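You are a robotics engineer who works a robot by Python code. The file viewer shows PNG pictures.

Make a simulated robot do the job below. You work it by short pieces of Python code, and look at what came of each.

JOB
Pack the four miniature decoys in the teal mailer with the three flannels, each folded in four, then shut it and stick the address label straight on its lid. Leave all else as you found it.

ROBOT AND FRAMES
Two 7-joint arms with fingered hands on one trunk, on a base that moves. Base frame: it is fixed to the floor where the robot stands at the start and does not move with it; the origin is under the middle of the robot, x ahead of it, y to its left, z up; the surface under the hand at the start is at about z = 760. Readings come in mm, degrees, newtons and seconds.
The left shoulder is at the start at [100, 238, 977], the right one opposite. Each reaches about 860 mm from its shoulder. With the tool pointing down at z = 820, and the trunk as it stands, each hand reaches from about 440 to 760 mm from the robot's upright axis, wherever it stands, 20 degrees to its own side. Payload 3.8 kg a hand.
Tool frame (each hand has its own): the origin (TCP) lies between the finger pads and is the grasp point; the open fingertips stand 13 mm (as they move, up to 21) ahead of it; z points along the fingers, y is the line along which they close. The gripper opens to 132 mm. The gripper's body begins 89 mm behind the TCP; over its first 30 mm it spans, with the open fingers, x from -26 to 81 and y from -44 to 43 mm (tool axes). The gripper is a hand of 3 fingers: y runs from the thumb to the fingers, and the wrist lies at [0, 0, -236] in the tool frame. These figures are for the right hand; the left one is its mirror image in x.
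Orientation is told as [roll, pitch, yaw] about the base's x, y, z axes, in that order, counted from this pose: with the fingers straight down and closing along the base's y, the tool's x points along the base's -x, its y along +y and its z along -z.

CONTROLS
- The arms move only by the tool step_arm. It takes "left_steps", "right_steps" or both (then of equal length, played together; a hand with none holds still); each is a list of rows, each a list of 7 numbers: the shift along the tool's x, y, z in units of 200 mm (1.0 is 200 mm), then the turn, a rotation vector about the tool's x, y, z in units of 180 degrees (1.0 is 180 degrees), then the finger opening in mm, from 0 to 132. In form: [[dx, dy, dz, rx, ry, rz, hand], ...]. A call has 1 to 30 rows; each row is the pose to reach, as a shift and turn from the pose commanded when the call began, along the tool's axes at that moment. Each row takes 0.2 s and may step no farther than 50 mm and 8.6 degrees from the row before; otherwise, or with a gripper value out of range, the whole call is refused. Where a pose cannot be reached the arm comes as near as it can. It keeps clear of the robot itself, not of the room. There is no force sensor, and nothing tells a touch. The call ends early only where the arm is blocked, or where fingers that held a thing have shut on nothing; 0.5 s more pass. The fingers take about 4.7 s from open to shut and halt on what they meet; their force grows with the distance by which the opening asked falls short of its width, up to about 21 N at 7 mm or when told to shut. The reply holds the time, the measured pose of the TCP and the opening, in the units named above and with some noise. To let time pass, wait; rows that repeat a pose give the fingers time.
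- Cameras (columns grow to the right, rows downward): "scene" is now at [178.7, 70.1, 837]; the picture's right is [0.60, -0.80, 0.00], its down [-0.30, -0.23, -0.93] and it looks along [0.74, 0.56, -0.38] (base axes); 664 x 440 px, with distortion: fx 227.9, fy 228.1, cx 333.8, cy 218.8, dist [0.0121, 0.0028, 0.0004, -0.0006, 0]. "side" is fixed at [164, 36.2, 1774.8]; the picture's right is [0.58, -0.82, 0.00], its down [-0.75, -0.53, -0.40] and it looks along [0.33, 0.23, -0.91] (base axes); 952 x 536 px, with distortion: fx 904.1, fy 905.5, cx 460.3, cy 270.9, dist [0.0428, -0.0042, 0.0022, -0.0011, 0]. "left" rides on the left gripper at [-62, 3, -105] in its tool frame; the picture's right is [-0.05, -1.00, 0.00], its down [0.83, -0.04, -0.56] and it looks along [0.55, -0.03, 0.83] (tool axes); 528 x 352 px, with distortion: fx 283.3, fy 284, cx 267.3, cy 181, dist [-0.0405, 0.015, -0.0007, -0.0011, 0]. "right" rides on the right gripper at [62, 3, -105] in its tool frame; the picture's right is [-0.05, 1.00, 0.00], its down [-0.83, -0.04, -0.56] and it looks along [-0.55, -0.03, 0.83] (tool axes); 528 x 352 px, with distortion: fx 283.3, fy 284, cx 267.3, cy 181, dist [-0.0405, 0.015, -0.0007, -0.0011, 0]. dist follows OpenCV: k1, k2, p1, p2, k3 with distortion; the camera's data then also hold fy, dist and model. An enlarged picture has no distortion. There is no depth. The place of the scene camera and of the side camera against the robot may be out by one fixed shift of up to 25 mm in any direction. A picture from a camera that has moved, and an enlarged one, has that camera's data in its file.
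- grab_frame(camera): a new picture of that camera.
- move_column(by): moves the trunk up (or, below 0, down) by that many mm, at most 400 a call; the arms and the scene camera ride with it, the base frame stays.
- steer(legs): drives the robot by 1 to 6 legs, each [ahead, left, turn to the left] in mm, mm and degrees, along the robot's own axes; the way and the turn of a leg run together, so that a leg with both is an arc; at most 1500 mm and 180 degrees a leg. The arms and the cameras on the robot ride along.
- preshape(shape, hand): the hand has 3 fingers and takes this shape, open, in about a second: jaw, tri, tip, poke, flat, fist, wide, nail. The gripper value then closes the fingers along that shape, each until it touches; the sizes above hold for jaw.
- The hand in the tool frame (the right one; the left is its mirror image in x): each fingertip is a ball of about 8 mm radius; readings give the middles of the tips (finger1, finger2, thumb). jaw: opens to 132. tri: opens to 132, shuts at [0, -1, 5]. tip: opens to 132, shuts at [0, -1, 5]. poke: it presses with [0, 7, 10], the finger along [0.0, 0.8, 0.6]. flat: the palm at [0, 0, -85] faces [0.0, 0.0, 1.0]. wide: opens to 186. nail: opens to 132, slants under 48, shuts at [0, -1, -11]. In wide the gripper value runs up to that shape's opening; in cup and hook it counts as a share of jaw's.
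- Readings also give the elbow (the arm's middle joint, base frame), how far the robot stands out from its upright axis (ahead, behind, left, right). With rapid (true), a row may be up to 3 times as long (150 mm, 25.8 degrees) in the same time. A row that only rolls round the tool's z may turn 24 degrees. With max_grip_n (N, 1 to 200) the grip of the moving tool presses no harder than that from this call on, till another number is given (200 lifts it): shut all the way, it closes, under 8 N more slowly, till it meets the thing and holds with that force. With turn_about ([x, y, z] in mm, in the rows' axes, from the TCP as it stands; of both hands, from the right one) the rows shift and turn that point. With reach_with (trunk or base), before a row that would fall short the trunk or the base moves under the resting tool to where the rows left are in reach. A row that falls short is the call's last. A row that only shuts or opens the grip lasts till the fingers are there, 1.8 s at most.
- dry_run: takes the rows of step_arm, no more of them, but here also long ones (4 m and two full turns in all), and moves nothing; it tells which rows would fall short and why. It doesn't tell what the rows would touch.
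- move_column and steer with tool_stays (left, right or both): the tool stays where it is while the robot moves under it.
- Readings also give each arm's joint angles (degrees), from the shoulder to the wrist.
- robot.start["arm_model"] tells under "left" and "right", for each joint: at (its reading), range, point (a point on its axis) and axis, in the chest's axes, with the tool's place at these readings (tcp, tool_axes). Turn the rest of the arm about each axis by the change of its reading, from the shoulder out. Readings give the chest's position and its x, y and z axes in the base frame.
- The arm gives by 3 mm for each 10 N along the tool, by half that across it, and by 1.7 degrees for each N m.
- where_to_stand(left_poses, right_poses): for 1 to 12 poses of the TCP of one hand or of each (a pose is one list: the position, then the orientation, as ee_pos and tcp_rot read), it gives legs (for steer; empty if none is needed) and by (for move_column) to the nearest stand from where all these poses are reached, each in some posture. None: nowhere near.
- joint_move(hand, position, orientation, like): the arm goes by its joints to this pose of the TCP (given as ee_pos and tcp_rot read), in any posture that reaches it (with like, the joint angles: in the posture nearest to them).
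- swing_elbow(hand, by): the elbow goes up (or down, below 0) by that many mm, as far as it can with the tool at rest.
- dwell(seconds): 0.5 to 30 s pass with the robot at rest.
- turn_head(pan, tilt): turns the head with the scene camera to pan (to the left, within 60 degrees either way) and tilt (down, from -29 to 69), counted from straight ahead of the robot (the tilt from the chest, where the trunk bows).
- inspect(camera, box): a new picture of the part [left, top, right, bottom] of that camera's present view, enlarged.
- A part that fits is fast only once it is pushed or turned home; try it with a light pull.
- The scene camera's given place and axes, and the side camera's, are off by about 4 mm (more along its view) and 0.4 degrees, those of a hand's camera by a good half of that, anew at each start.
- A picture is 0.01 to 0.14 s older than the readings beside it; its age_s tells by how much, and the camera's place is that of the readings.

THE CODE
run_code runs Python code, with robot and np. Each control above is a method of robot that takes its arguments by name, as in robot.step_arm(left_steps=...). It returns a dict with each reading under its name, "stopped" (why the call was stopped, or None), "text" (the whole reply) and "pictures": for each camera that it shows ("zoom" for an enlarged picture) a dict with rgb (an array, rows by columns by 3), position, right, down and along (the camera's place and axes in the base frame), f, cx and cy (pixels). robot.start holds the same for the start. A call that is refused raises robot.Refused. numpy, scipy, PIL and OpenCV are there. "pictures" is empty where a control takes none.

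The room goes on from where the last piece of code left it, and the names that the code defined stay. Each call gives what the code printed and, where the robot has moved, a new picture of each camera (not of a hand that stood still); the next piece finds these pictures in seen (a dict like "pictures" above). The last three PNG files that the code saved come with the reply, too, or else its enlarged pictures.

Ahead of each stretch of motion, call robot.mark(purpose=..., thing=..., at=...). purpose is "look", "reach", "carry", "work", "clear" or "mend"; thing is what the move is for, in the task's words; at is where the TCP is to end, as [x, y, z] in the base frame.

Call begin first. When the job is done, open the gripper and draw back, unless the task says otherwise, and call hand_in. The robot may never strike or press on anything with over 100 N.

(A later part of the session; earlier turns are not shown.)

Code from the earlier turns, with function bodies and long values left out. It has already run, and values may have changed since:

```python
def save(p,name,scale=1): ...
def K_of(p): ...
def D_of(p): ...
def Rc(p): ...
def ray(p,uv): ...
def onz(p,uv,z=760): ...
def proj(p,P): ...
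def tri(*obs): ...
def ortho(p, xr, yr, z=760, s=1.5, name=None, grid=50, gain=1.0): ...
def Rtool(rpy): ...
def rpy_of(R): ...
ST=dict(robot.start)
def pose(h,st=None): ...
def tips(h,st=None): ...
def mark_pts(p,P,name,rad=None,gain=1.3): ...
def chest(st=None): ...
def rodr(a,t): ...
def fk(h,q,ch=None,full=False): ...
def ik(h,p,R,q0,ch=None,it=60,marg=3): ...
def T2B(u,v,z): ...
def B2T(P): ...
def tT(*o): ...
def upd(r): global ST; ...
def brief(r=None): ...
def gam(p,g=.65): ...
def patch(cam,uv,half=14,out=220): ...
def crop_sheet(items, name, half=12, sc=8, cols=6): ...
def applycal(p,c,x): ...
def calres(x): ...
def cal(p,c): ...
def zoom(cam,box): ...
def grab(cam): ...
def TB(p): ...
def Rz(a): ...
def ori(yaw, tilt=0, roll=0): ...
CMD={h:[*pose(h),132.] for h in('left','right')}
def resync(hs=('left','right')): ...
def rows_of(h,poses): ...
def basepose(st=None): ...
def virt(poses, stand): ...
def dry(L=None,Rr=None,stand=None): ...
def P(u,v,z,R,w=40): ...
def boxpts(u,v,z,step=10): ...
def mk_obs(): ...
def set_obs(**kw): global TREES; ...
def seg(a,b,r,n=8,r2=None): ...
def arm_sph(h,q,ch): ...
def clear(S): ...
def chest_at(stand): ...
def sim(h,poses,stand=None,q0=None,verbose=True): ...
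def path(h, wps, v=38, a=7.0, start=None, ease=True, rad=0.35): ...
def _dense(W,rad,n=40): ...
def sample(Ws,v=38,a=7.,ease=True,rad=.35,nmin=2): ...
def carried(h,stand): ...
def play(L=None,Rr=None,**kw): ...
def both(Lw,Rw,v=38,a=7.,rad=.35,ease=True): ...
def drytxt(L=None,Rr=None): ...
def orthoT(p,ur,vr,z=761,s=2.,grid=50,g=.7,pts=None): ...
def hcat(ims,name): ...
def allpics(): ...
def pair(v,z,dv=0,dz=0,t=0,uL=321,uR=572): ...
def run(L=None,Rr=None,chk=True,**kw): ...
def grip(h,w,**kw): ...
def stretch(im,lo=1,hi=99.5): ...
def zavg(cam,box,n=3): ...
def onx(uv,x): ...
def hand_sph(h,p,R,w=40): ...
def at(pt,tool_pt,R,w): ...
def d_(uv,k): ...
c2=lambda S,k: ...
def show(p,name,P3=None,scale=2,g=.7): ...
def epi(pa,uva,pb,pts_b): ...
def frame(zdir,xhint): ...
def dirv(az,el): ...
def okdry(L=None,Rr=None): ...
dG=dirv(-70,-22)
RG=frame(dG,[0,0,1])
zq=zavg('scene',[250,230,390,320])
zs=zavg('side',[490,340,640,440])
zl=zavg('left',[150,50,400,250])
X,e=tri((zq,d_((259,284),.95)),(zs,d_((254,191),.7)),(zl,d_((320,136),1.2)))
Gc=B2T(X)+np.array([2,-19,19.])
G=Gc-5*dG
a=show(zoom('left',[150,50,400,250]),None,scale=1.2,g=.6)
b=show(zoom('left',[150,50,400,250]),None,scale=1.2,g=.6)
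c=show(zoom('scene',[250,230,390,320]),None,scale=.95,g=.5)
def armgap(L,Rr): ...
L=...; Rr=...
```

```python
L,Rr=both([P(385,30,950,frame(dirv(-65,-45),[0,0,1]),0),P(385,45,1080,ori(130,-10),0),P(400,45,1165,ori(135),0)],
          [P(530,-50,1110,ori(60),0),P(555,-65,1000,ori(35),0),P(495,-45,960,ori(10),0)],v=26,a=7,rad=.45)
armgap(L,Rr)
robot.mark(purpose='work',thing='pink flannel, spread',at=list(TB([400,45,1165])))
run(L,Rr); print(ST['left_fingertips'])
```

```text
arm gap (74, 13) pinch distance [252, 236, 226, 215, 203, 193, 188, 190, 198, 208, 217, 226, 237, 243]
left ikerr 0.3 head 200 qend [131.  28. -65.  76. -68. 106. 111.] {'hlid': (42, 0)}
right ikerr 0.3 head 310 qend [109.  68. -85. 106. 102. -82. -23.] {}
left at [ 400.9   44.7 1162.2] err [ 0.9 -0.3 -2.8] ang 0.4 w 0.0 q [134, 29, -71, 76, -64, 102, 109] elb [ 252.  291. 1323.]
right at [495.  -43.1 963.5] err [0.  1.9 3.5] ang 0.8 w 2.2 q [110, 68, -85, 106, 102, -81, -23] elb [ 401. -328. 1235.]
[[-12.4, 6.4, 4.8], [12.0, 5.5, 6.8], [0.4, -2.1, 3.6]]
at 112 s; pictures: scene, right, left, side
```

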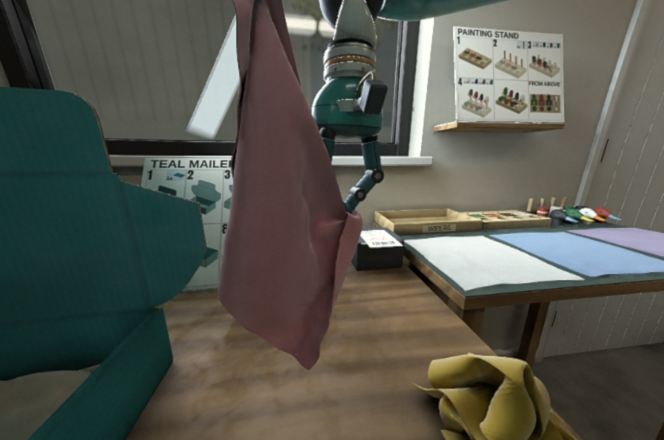

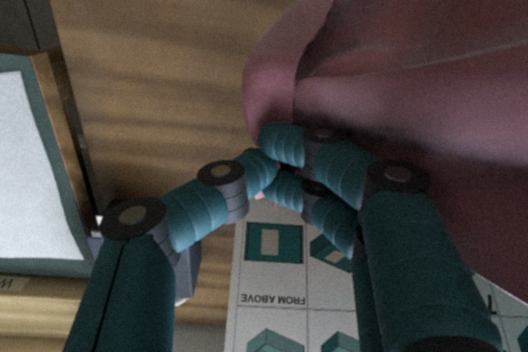

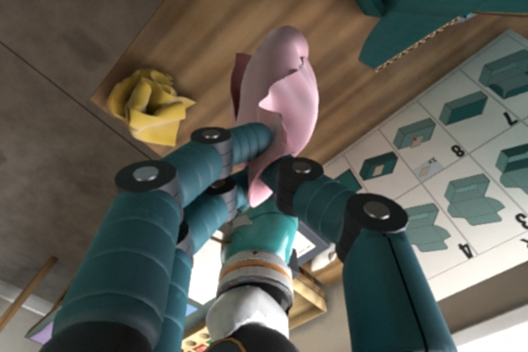

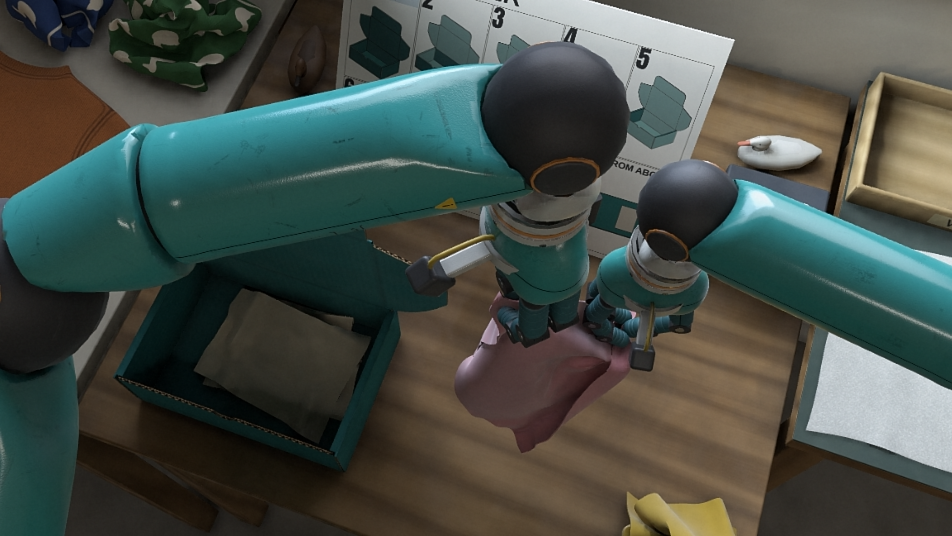

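```python
robot.mark(purpose='clear',thing='pink flannel, first corner',at=list(TB([470,-150,980])))
grip('right',26)
Rr=path('right',[P(510,-95,975,ori(-15),26),P(480,-150,980,ori(-70),26)],v=22,a=8)
run(None,Rr)
print(B2T(pose('left')[0]),ST['left_fingertips'])
```

```text
right grip 25.8 [[11.1, 21.6, 5.2], [-12.1, 22.1, 4.5], [0.0, -21.4, 3.6]] err [ 0.7  0.1 -0.3] t 113.1 None
right ikerr 0.2 head 314 qend [112.  87. -90. 116. 105. -81.  48.] {}
right at [ 480.  -150.1  980.2] err [ 0.  -0.1  0.2] ang 0.2 w 25.4 q [110, 87, -88, 116, 104, -82, 48] elb [ 342. -414. 1251.]
[ 400.04951742   44.88912578 1165.        ] [[-12.4, 6.4, 4.8], [12.4, 5.6, 6.0], [0.4, -2.1, 3.6]]
at 116 s; pictures: scene, right, left, side
```

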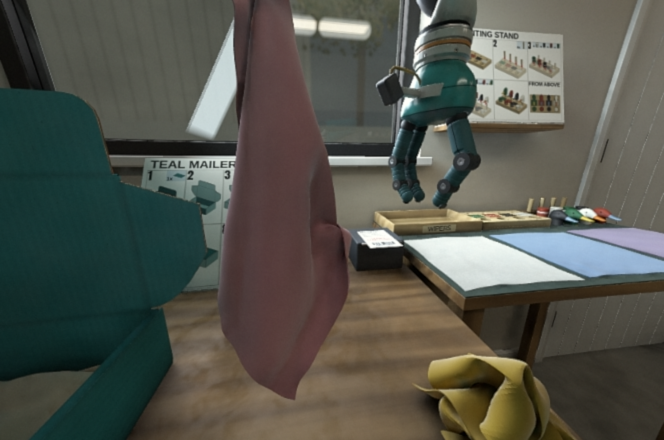

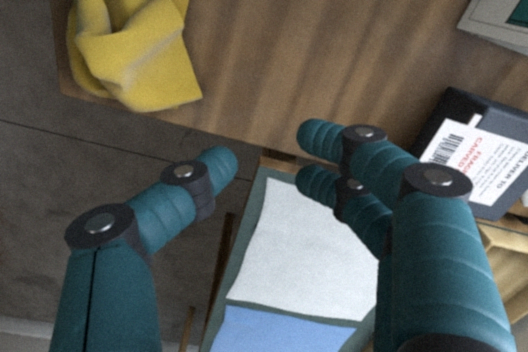

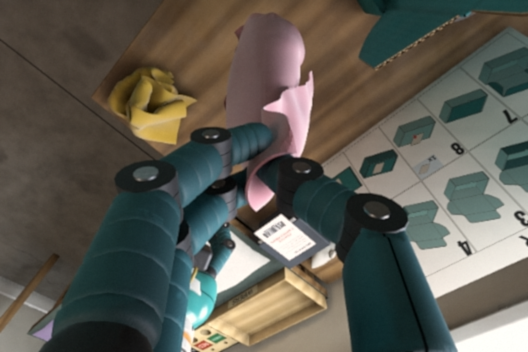

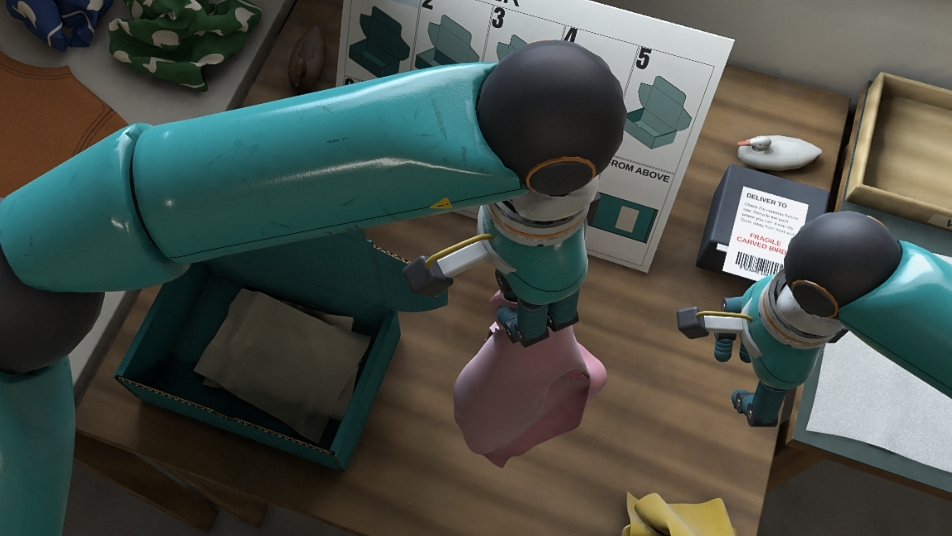

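```python
zq=zavg('scene',[190,150,400,410]); show(zq,'a.png',scale=1.9,g=.5)
zs=zavg('side',[430,280,630,480]); show(zs,'b.png',scale=1.2,g=.6)
zl=zavg('left',[190,0,350,220]); zt=zavg('scene',[190,0,400,200]); hcat([show(zl,None,scale=1.7),show(zt,None,scale=1.3,g=.5)],'c.png')
```

```text
at 120 s; pictures: a.png, b.png, c.png
```

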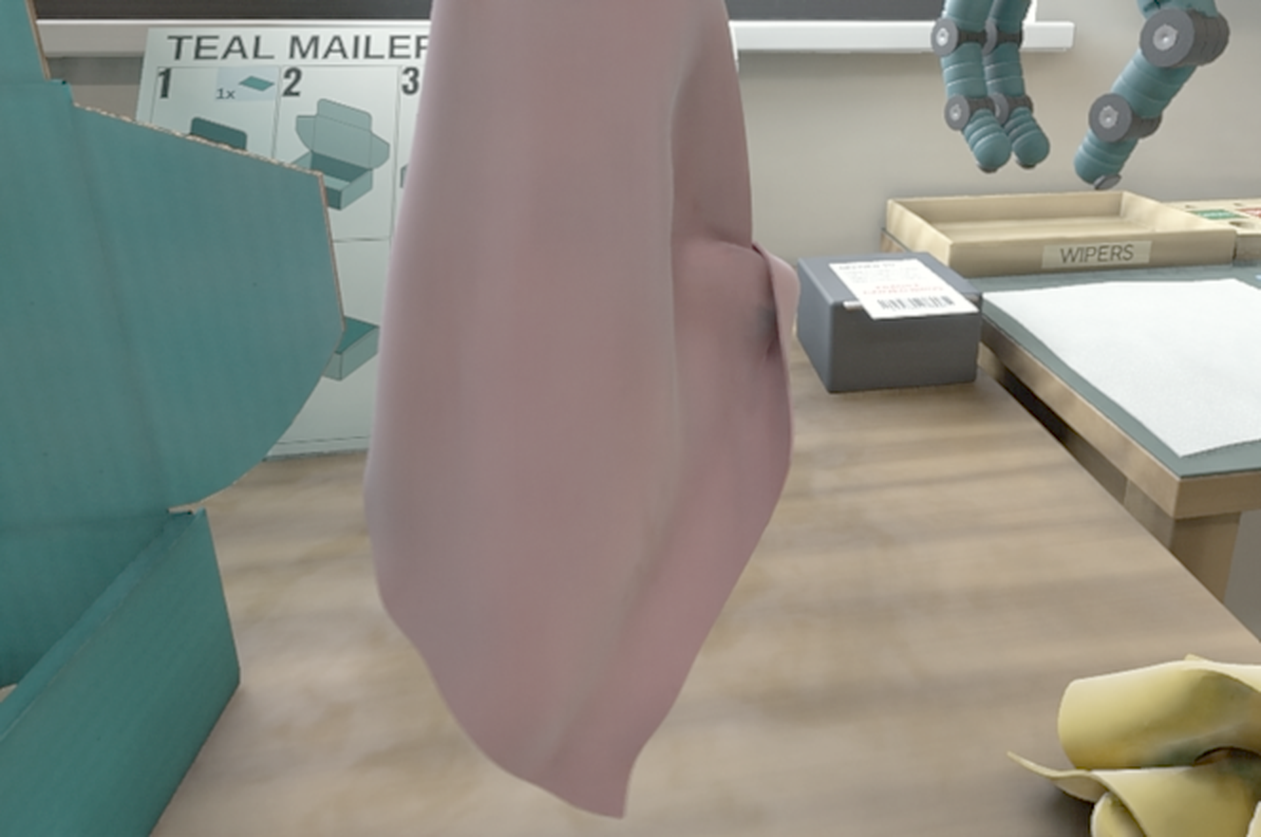

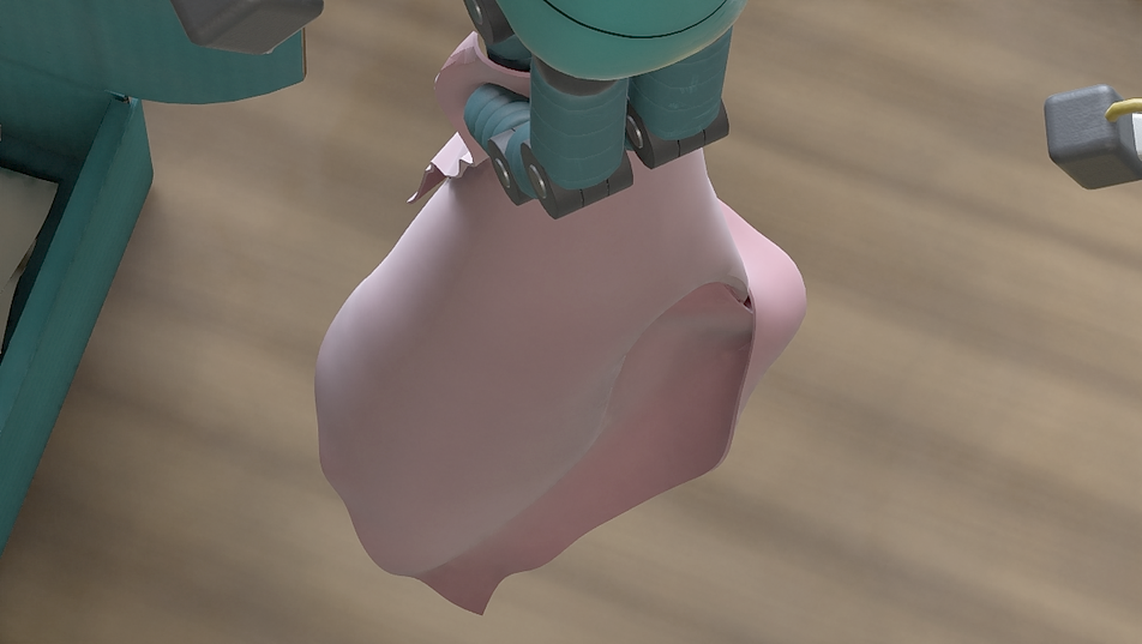

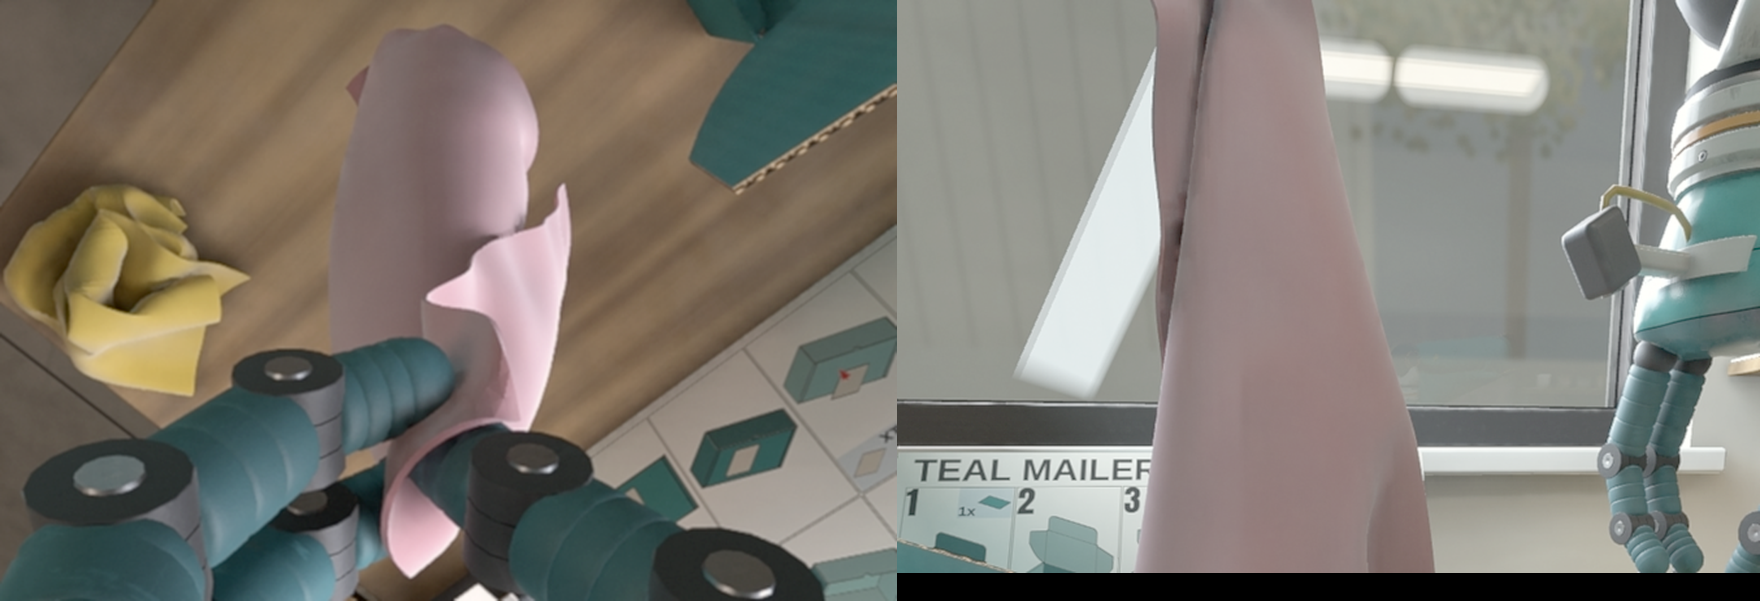

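```python
print(tT((zq,d_((753,243),1.9)),(zs,d_((748,295),1.2))), tT((zq,d_((624,817),1.9)),(zs,d_((482,615),1.2))))
dR=dirv(105,-25); RR_=frame(dR,[0,0,1])
Rr=path('right',[P(455,-115,935,RR_,26)],v=25,a=7.5); 
armgap([tuple(CMD['left'])]*len(Rr),Rr)
robot.mark(purpose='reach',thing='pink flannel, first corner',at=list(TB([455,-115,935])))
run(None,Rr)
show(grab('right'),'a.png',scale=2.2,g=.6)
```

```text
(array([442., -18., 953.]), [0.3, 0.3]) (array([356.,  29., 815.]), [1.6, 1.6])
arm gap (126, 0) pinch distance [280, 280, 281, 281, 281, 282, 283, 284, 285, 286]
right ikerr 0.0 head 356 qend [ 50.  92. -53. 102. 163. -57. -12.] {}
right at [ 455.6 -115.1  934.3] err [ 0.6 -0.1 -0.7] ang 0.1 w 25.3 q [51, 93, -55, 103, 164, -57, -13] elb [ 287. -481. 1154.]
at 122 s; pictures: scene, right, side, a.png
```

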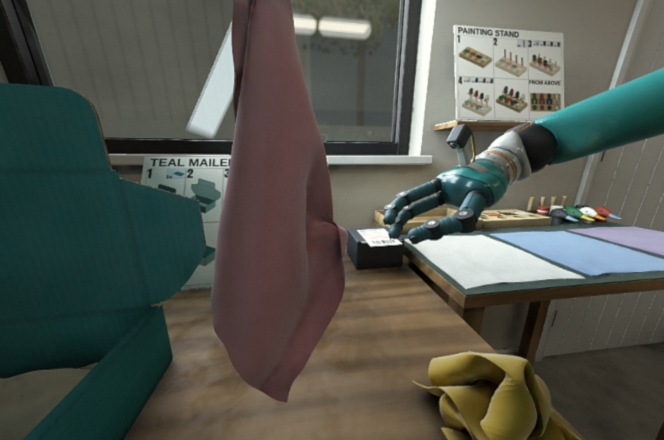

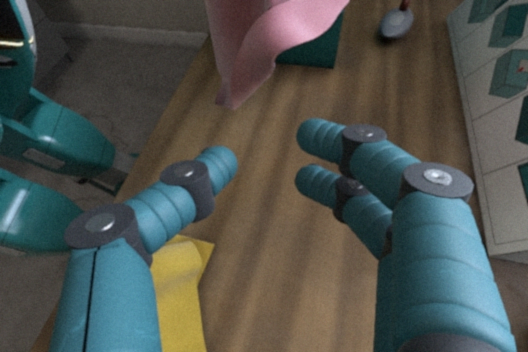

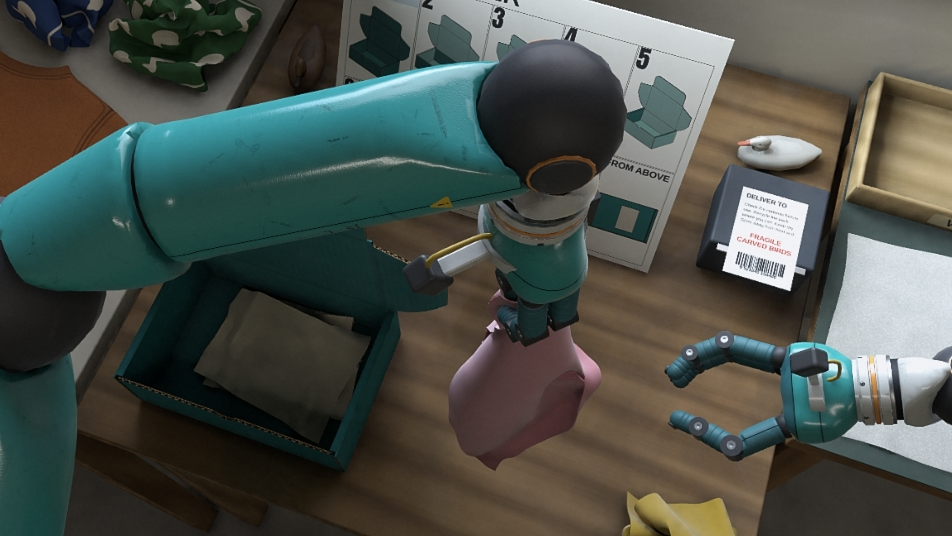

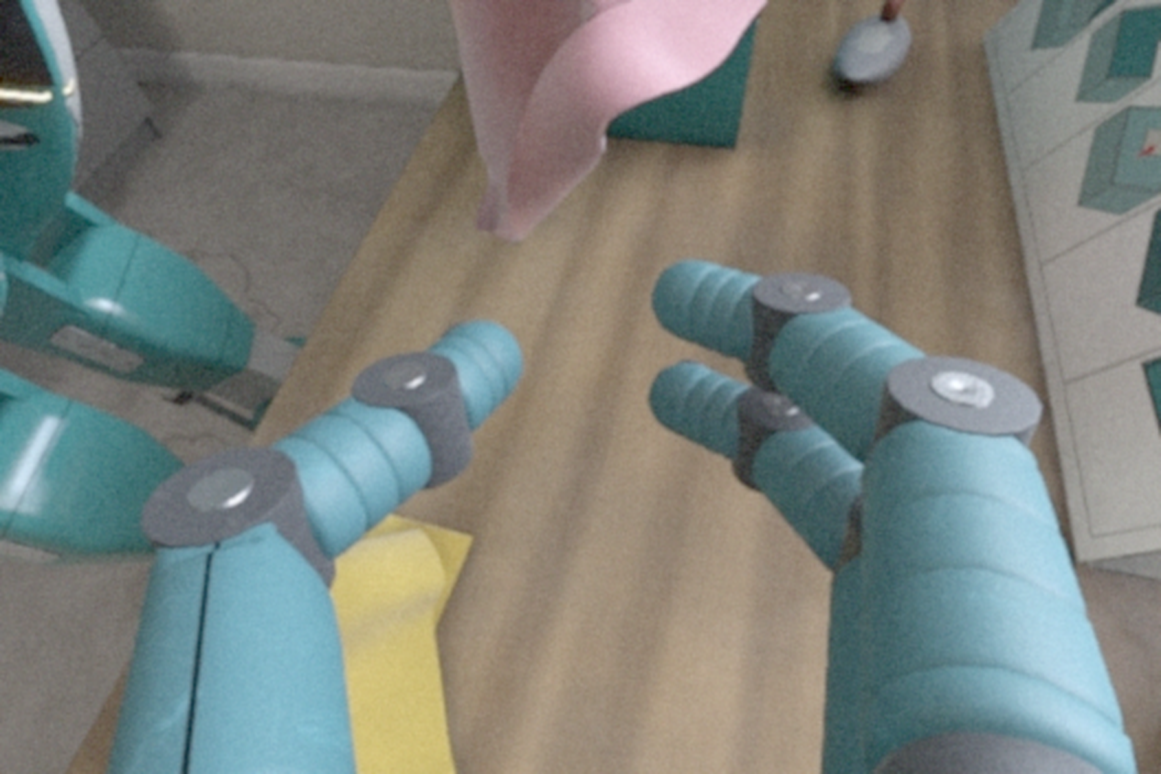

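```python
robot.mark(purpose='work',thing='pink flannel, spread',at=list(TB([410,35,1160])))
run(path('left',[P(410,35,1160,ori(30),0)],v=20,a=7))
```

```text
left ikerr 0.1 head 283 qend [128.  24. -60.  73. -73. 110.   6.] {}
left at [ 409.4   34.4 1160. ] err [-0.6 -0.6  0. ] ang 0.1 w 0.0 q [135, 27, -72, 73, -64, 102, 3] elb [ 254.  279. 1323.]
at 126 s; pictures: scene, left, side
```

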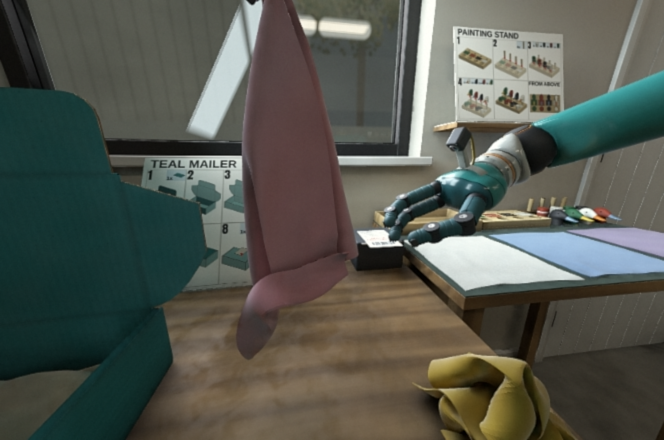

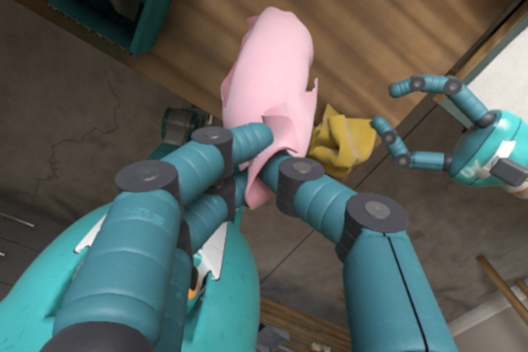

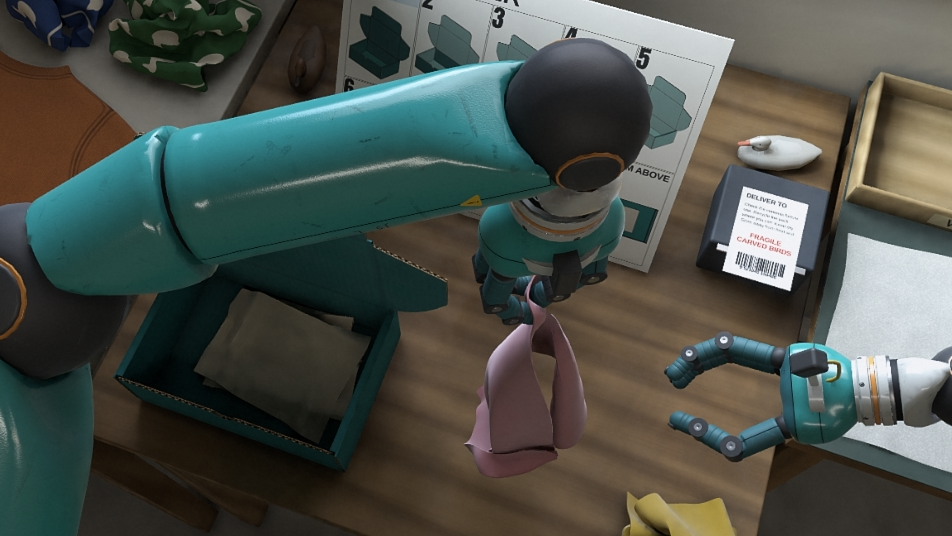

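```python
zq=zavg('scene',[200,150,400,410],1); show(zq,'a.png',scale=1.9,g=.5)
zs=zavg('side',[430,280,630,480],1); show(zs,'b.png',scale=1.2,g=.6)
show(grab('right'),'c.png',scale=2,g=.6)
```

```text
at 127 s; pictures: a.png, b.png, c.png
```

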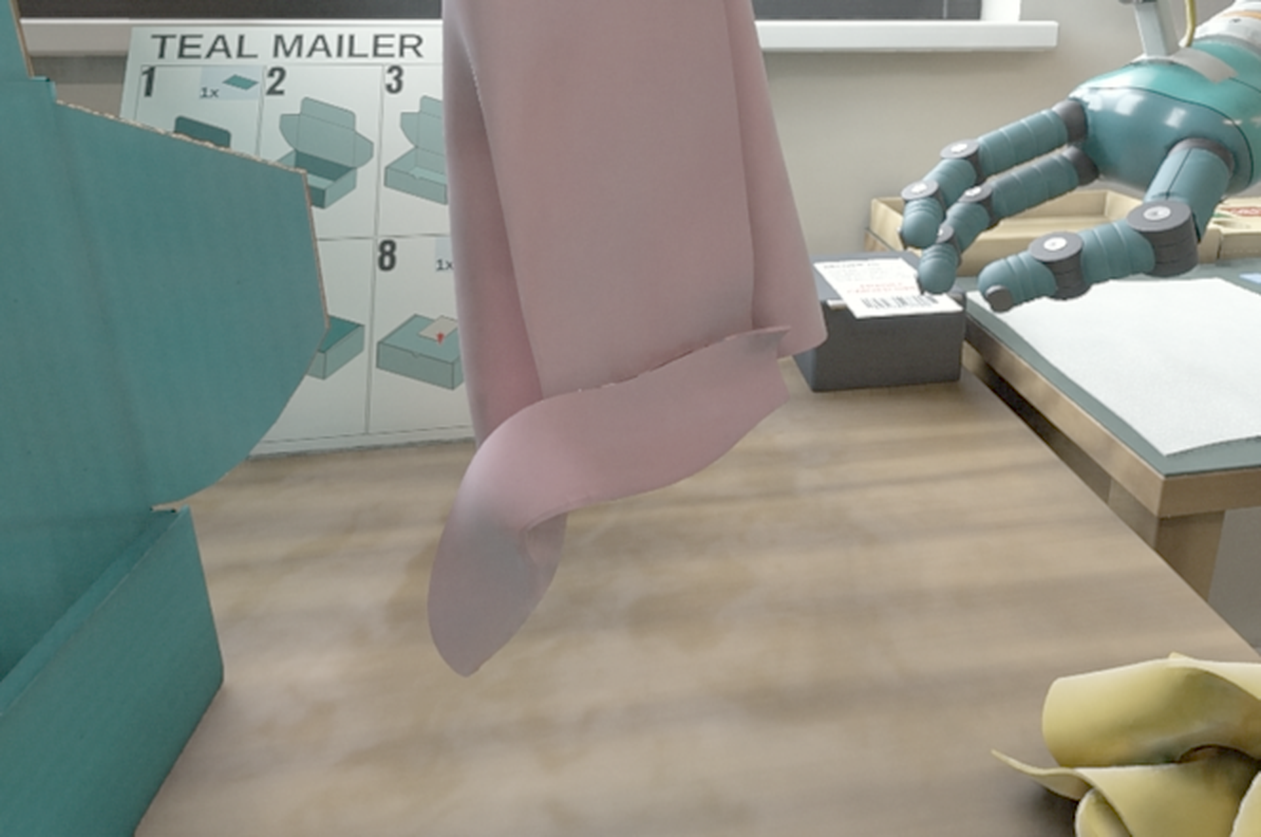

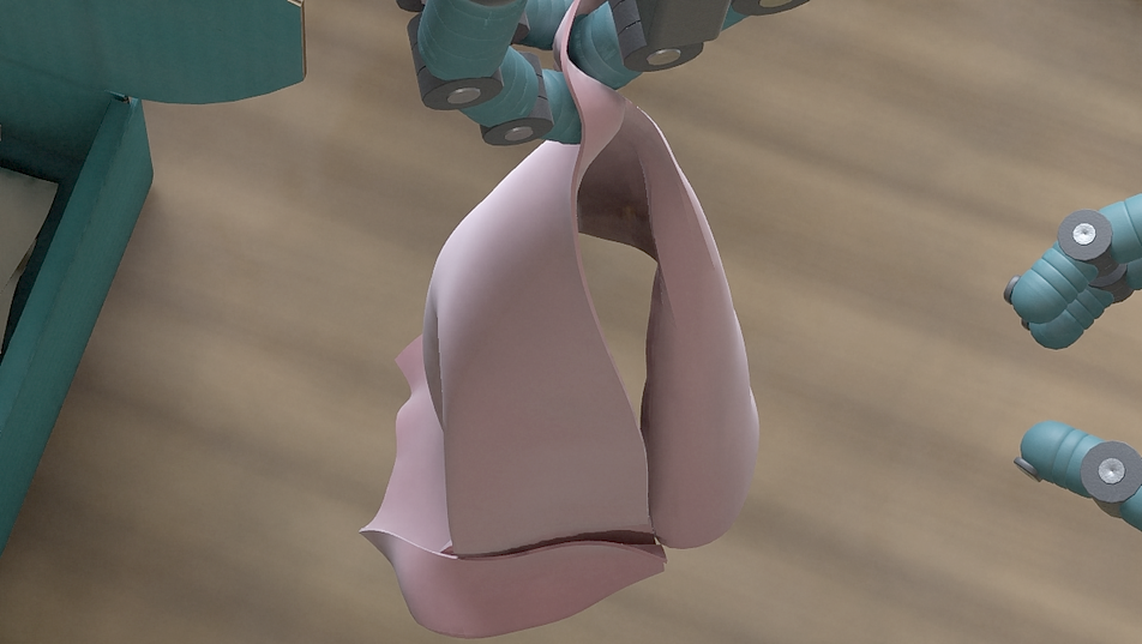

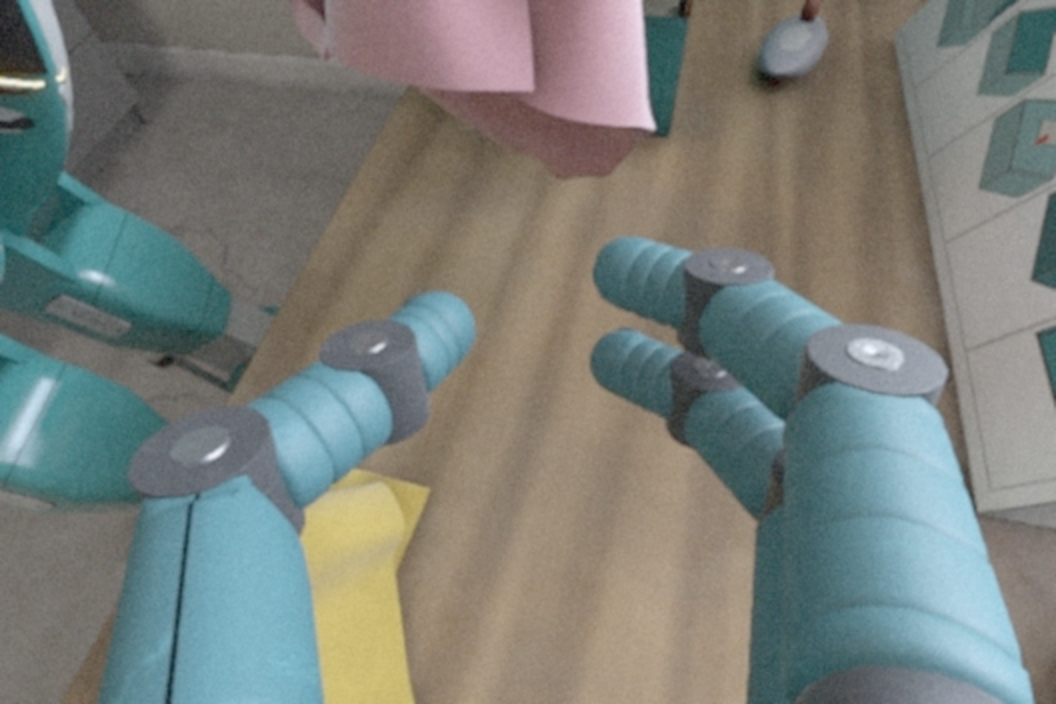

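```python
zq=zavg('scene',[250,235,365,320],2); show(zq,'a.png',scale=1.9,g=.5)
zs=zavg('side',[455,420,585,490],2); show(zs,'b.png',scale=1.2,g=.6)
zr=zavg('right',[130,0,340,100],2); zl=zavg('left',[200,0,340,140],2); hcat([show(zr,None,scale=1.8,g=.6),show(zl,None,scale=1.8,g=.8)],'c.png')
```

```text
at 127 s; pictures: a.png, b.png, c.png
```

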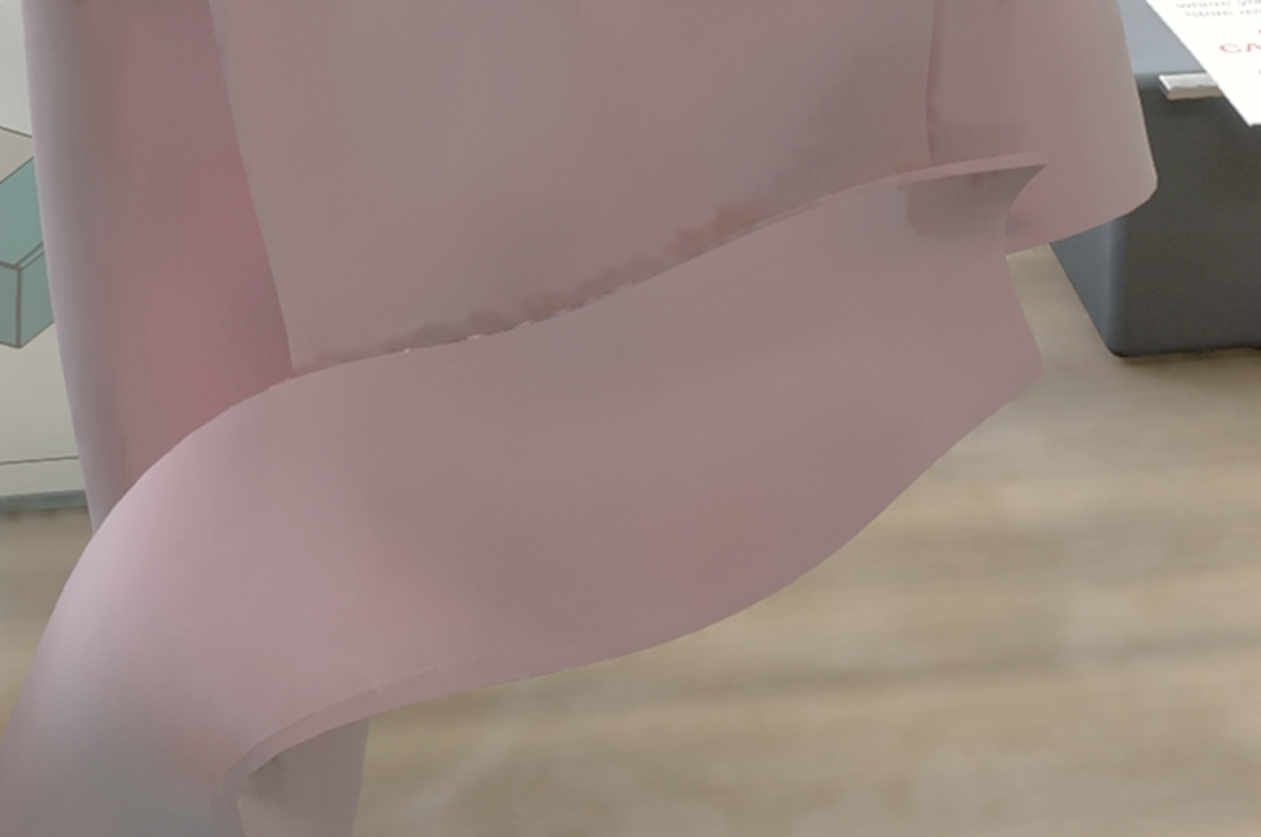

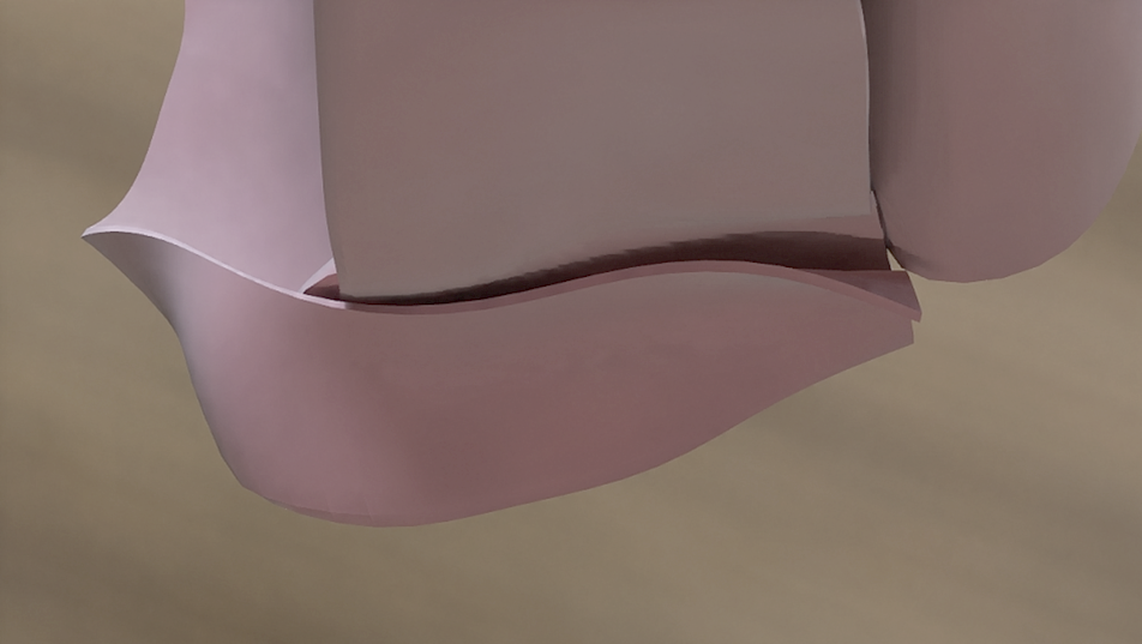

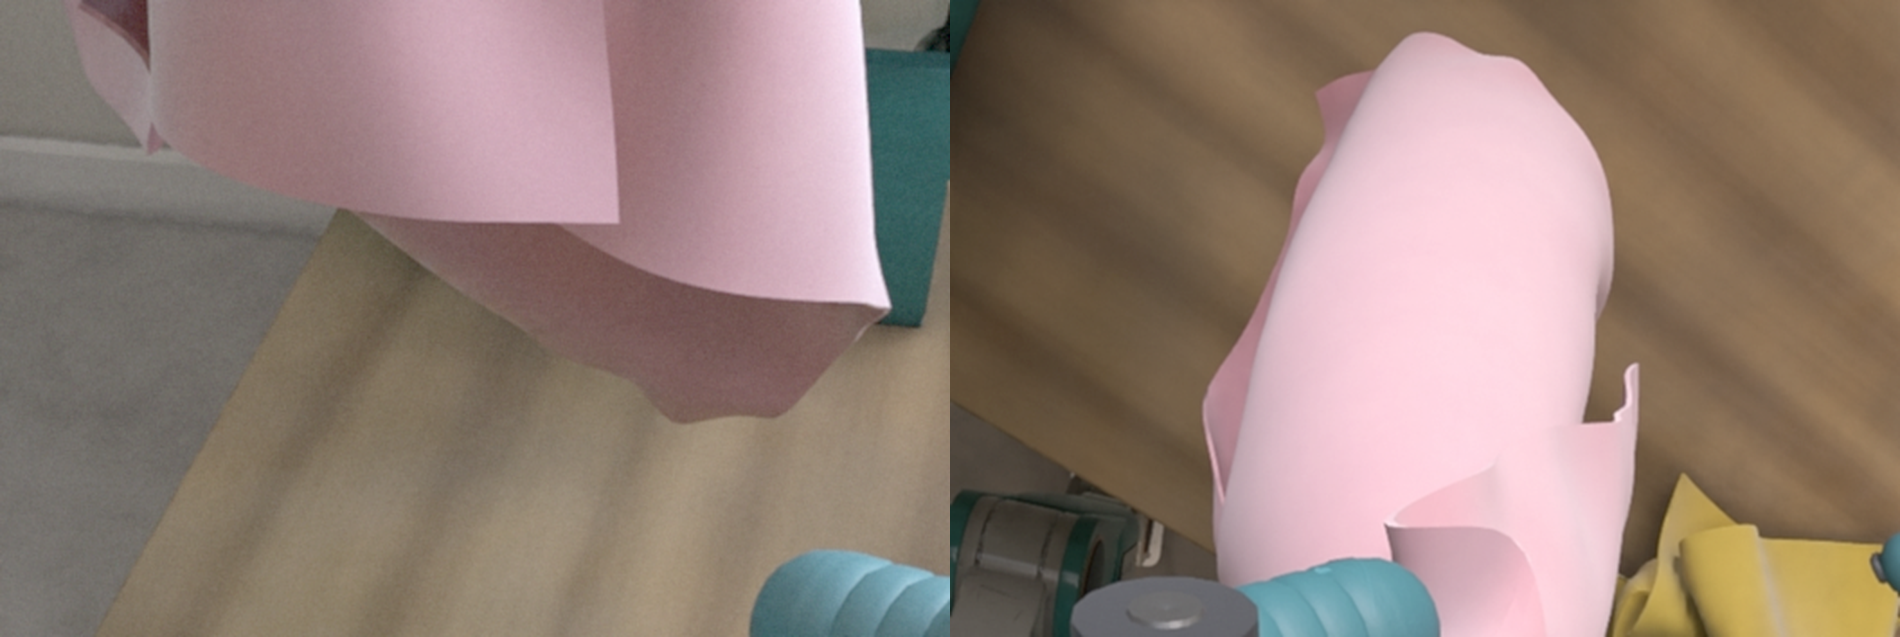

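```python
Rl=ori(30)
L=[P(410,35,z,Rl,0) for z in (1225,1225,1115,1235,1235,1115,1225,1200,1175,1165)]
sim('left',L); print(okdry(L))
robot.mark(purpose='work',thing='pink flannel, shake out',at=list(TB([410,35,1165])))
if okdry(L).startswith('every'): play(L,rapid=True)
print(ST['left_fingertips'])
```

```text
left ikerr 0.2 head 275 qend [135.  27. -72.  72. -63. 102.   2.] {}
every row is in reach
left at [ 410.1   34.8 1164.9] err [ 0.1 -0.2 -0.1] ang 0.2 w 0.0 q [139, 28, -79, 72, -58, 98, 0] elb [ 242.  275. 1343.]
[[-11.8, 4.3, 5.4], [12.4, 5.6, 6.0], [0.4, -2.1, 3.6]]
at 130 s; pictures: scene, left, side
```

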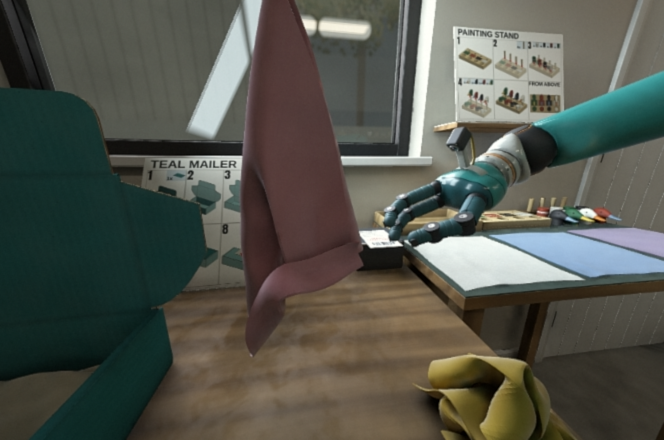

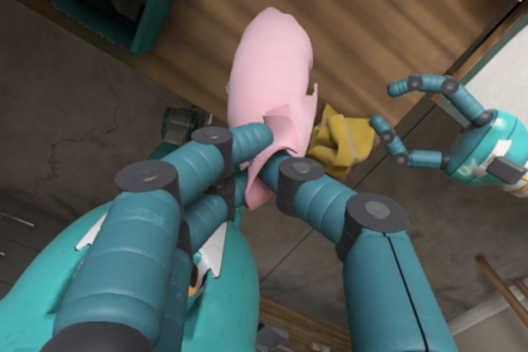

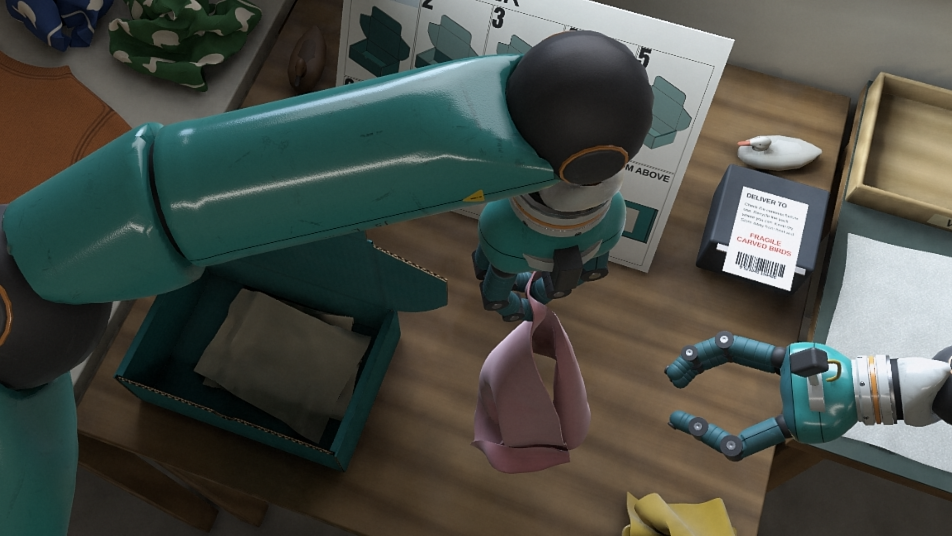

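```python
zq=zavg('scene',[255,220,385,310],1); show(zq,'a.png',scale=1.9,g=.5)
zs=zavg('side',[460,400,610,490],1); show(zs,'b.png',scale=1.2,g=.6)
zr=zavg('right',[110,0,340,110],1); show(zr,'c.png',scale=2,g=.6)
```

```text
at 133 s; pictures: a.png, b.png, c.png
```

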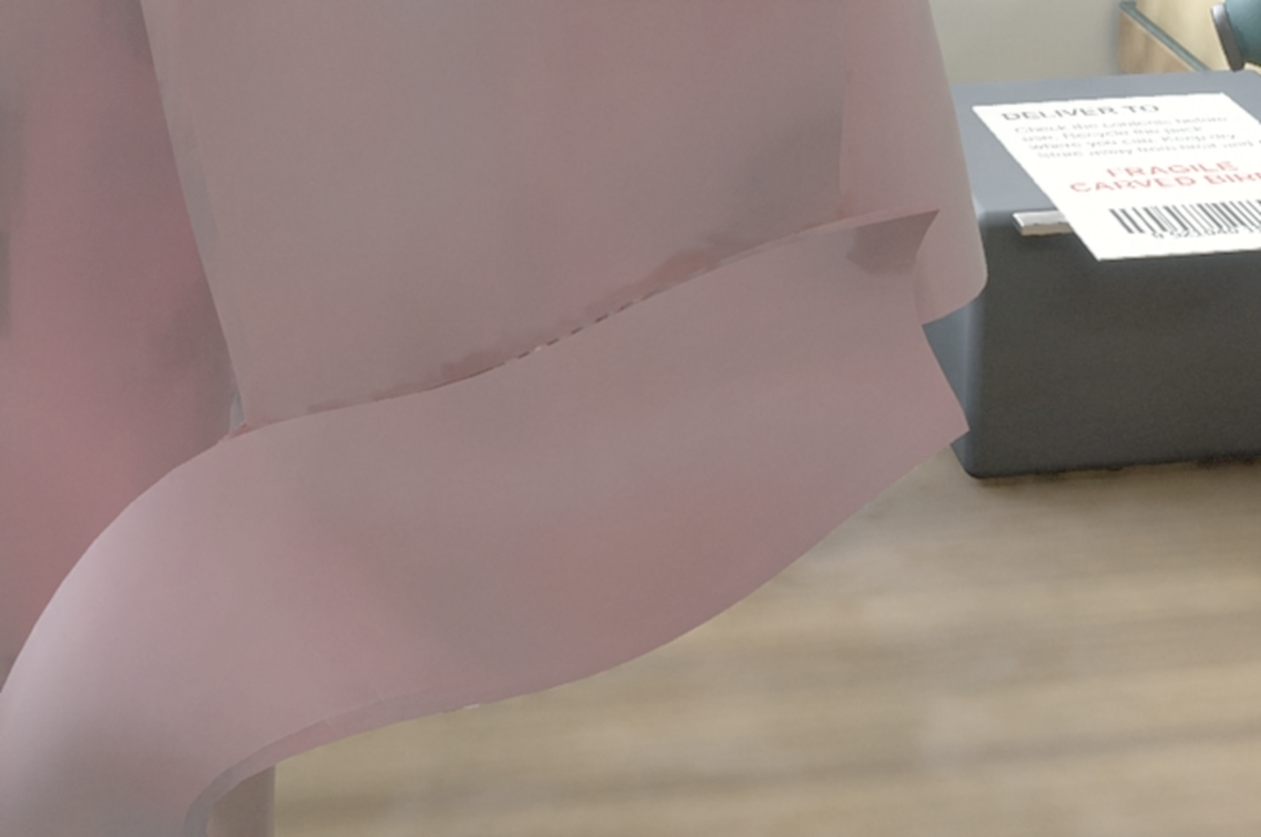

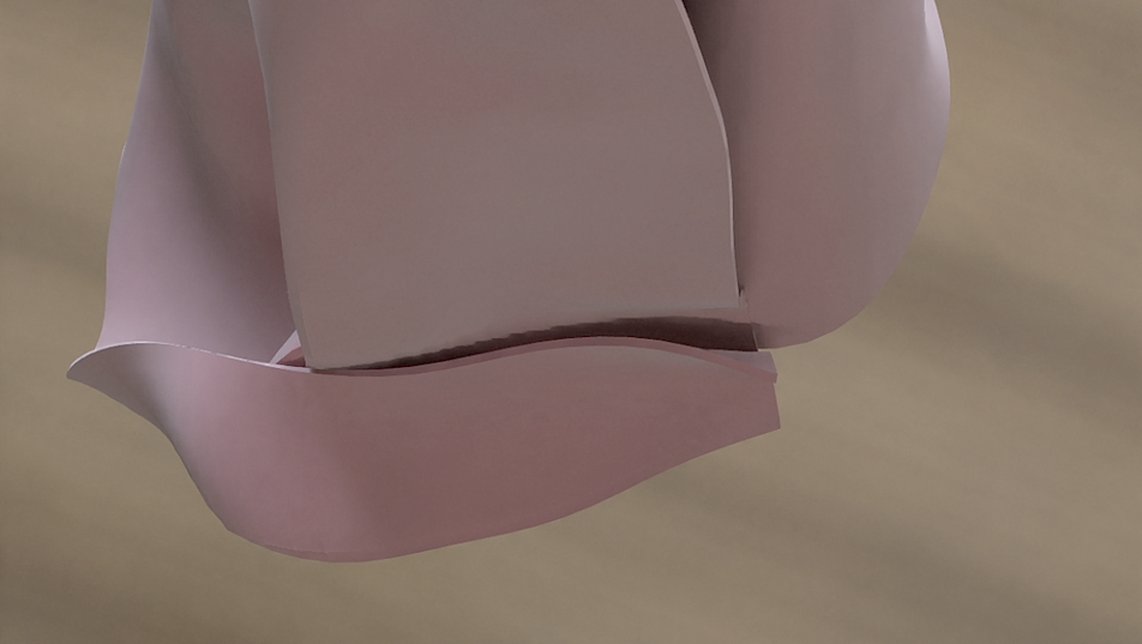

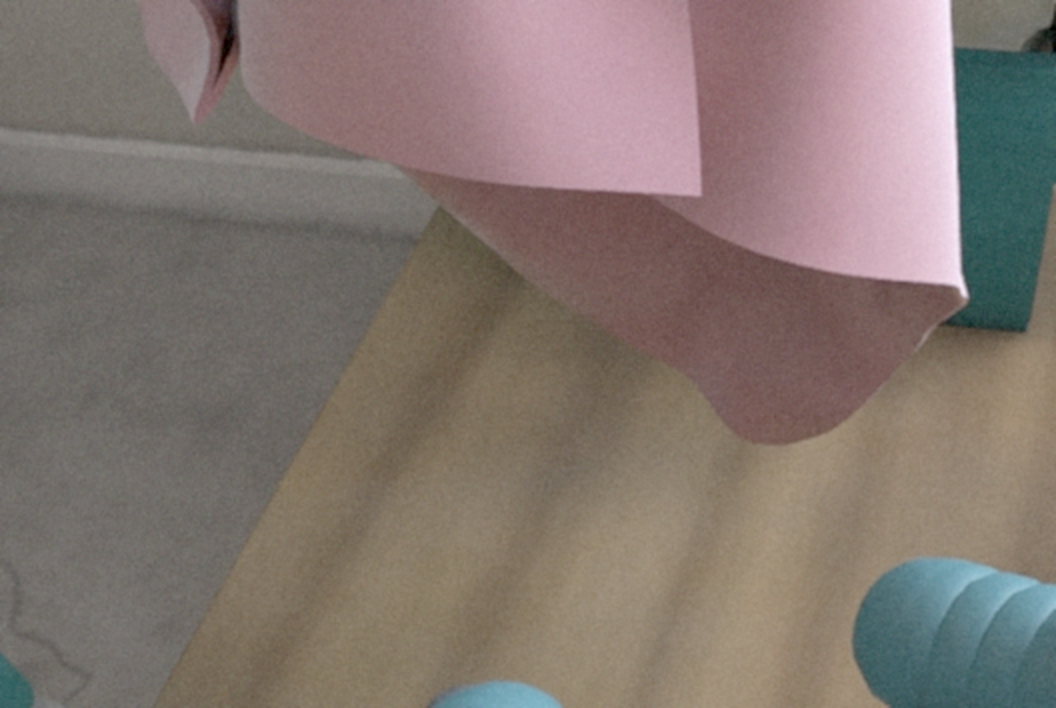

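```python
print('fold end',tT((zq,d_((968,430),1.9)),(zs,d_((780,428),1.2)),(zr,d_((197,123),2))))
print('corner',tT((zq,d_((938,210),1.9)),(zs,d_((776,381),1.2))))
print('panel left',tT((zq,d_((245,425),1.9)),(zs,d_((311,368),1.2))))
zq2=zavg('scene',[255,90,400,290],1); zs2=zavg('side',[460,290,620,480],1)
hcat([show(zq2,None,scale=1.5,g=.5),show(zs2,None,scale=1.0,g=.6)],'a.png')
```

```text
fold end (array([360., -26., 940.]), [2.0, 0.5, 1.8])
corner (array([360., -22., 963.]), [0.6, 0.6])
panel left (array([342.,  33., 956.]), [0.8, 0.8])
at 133 s; pictures: a.png
```

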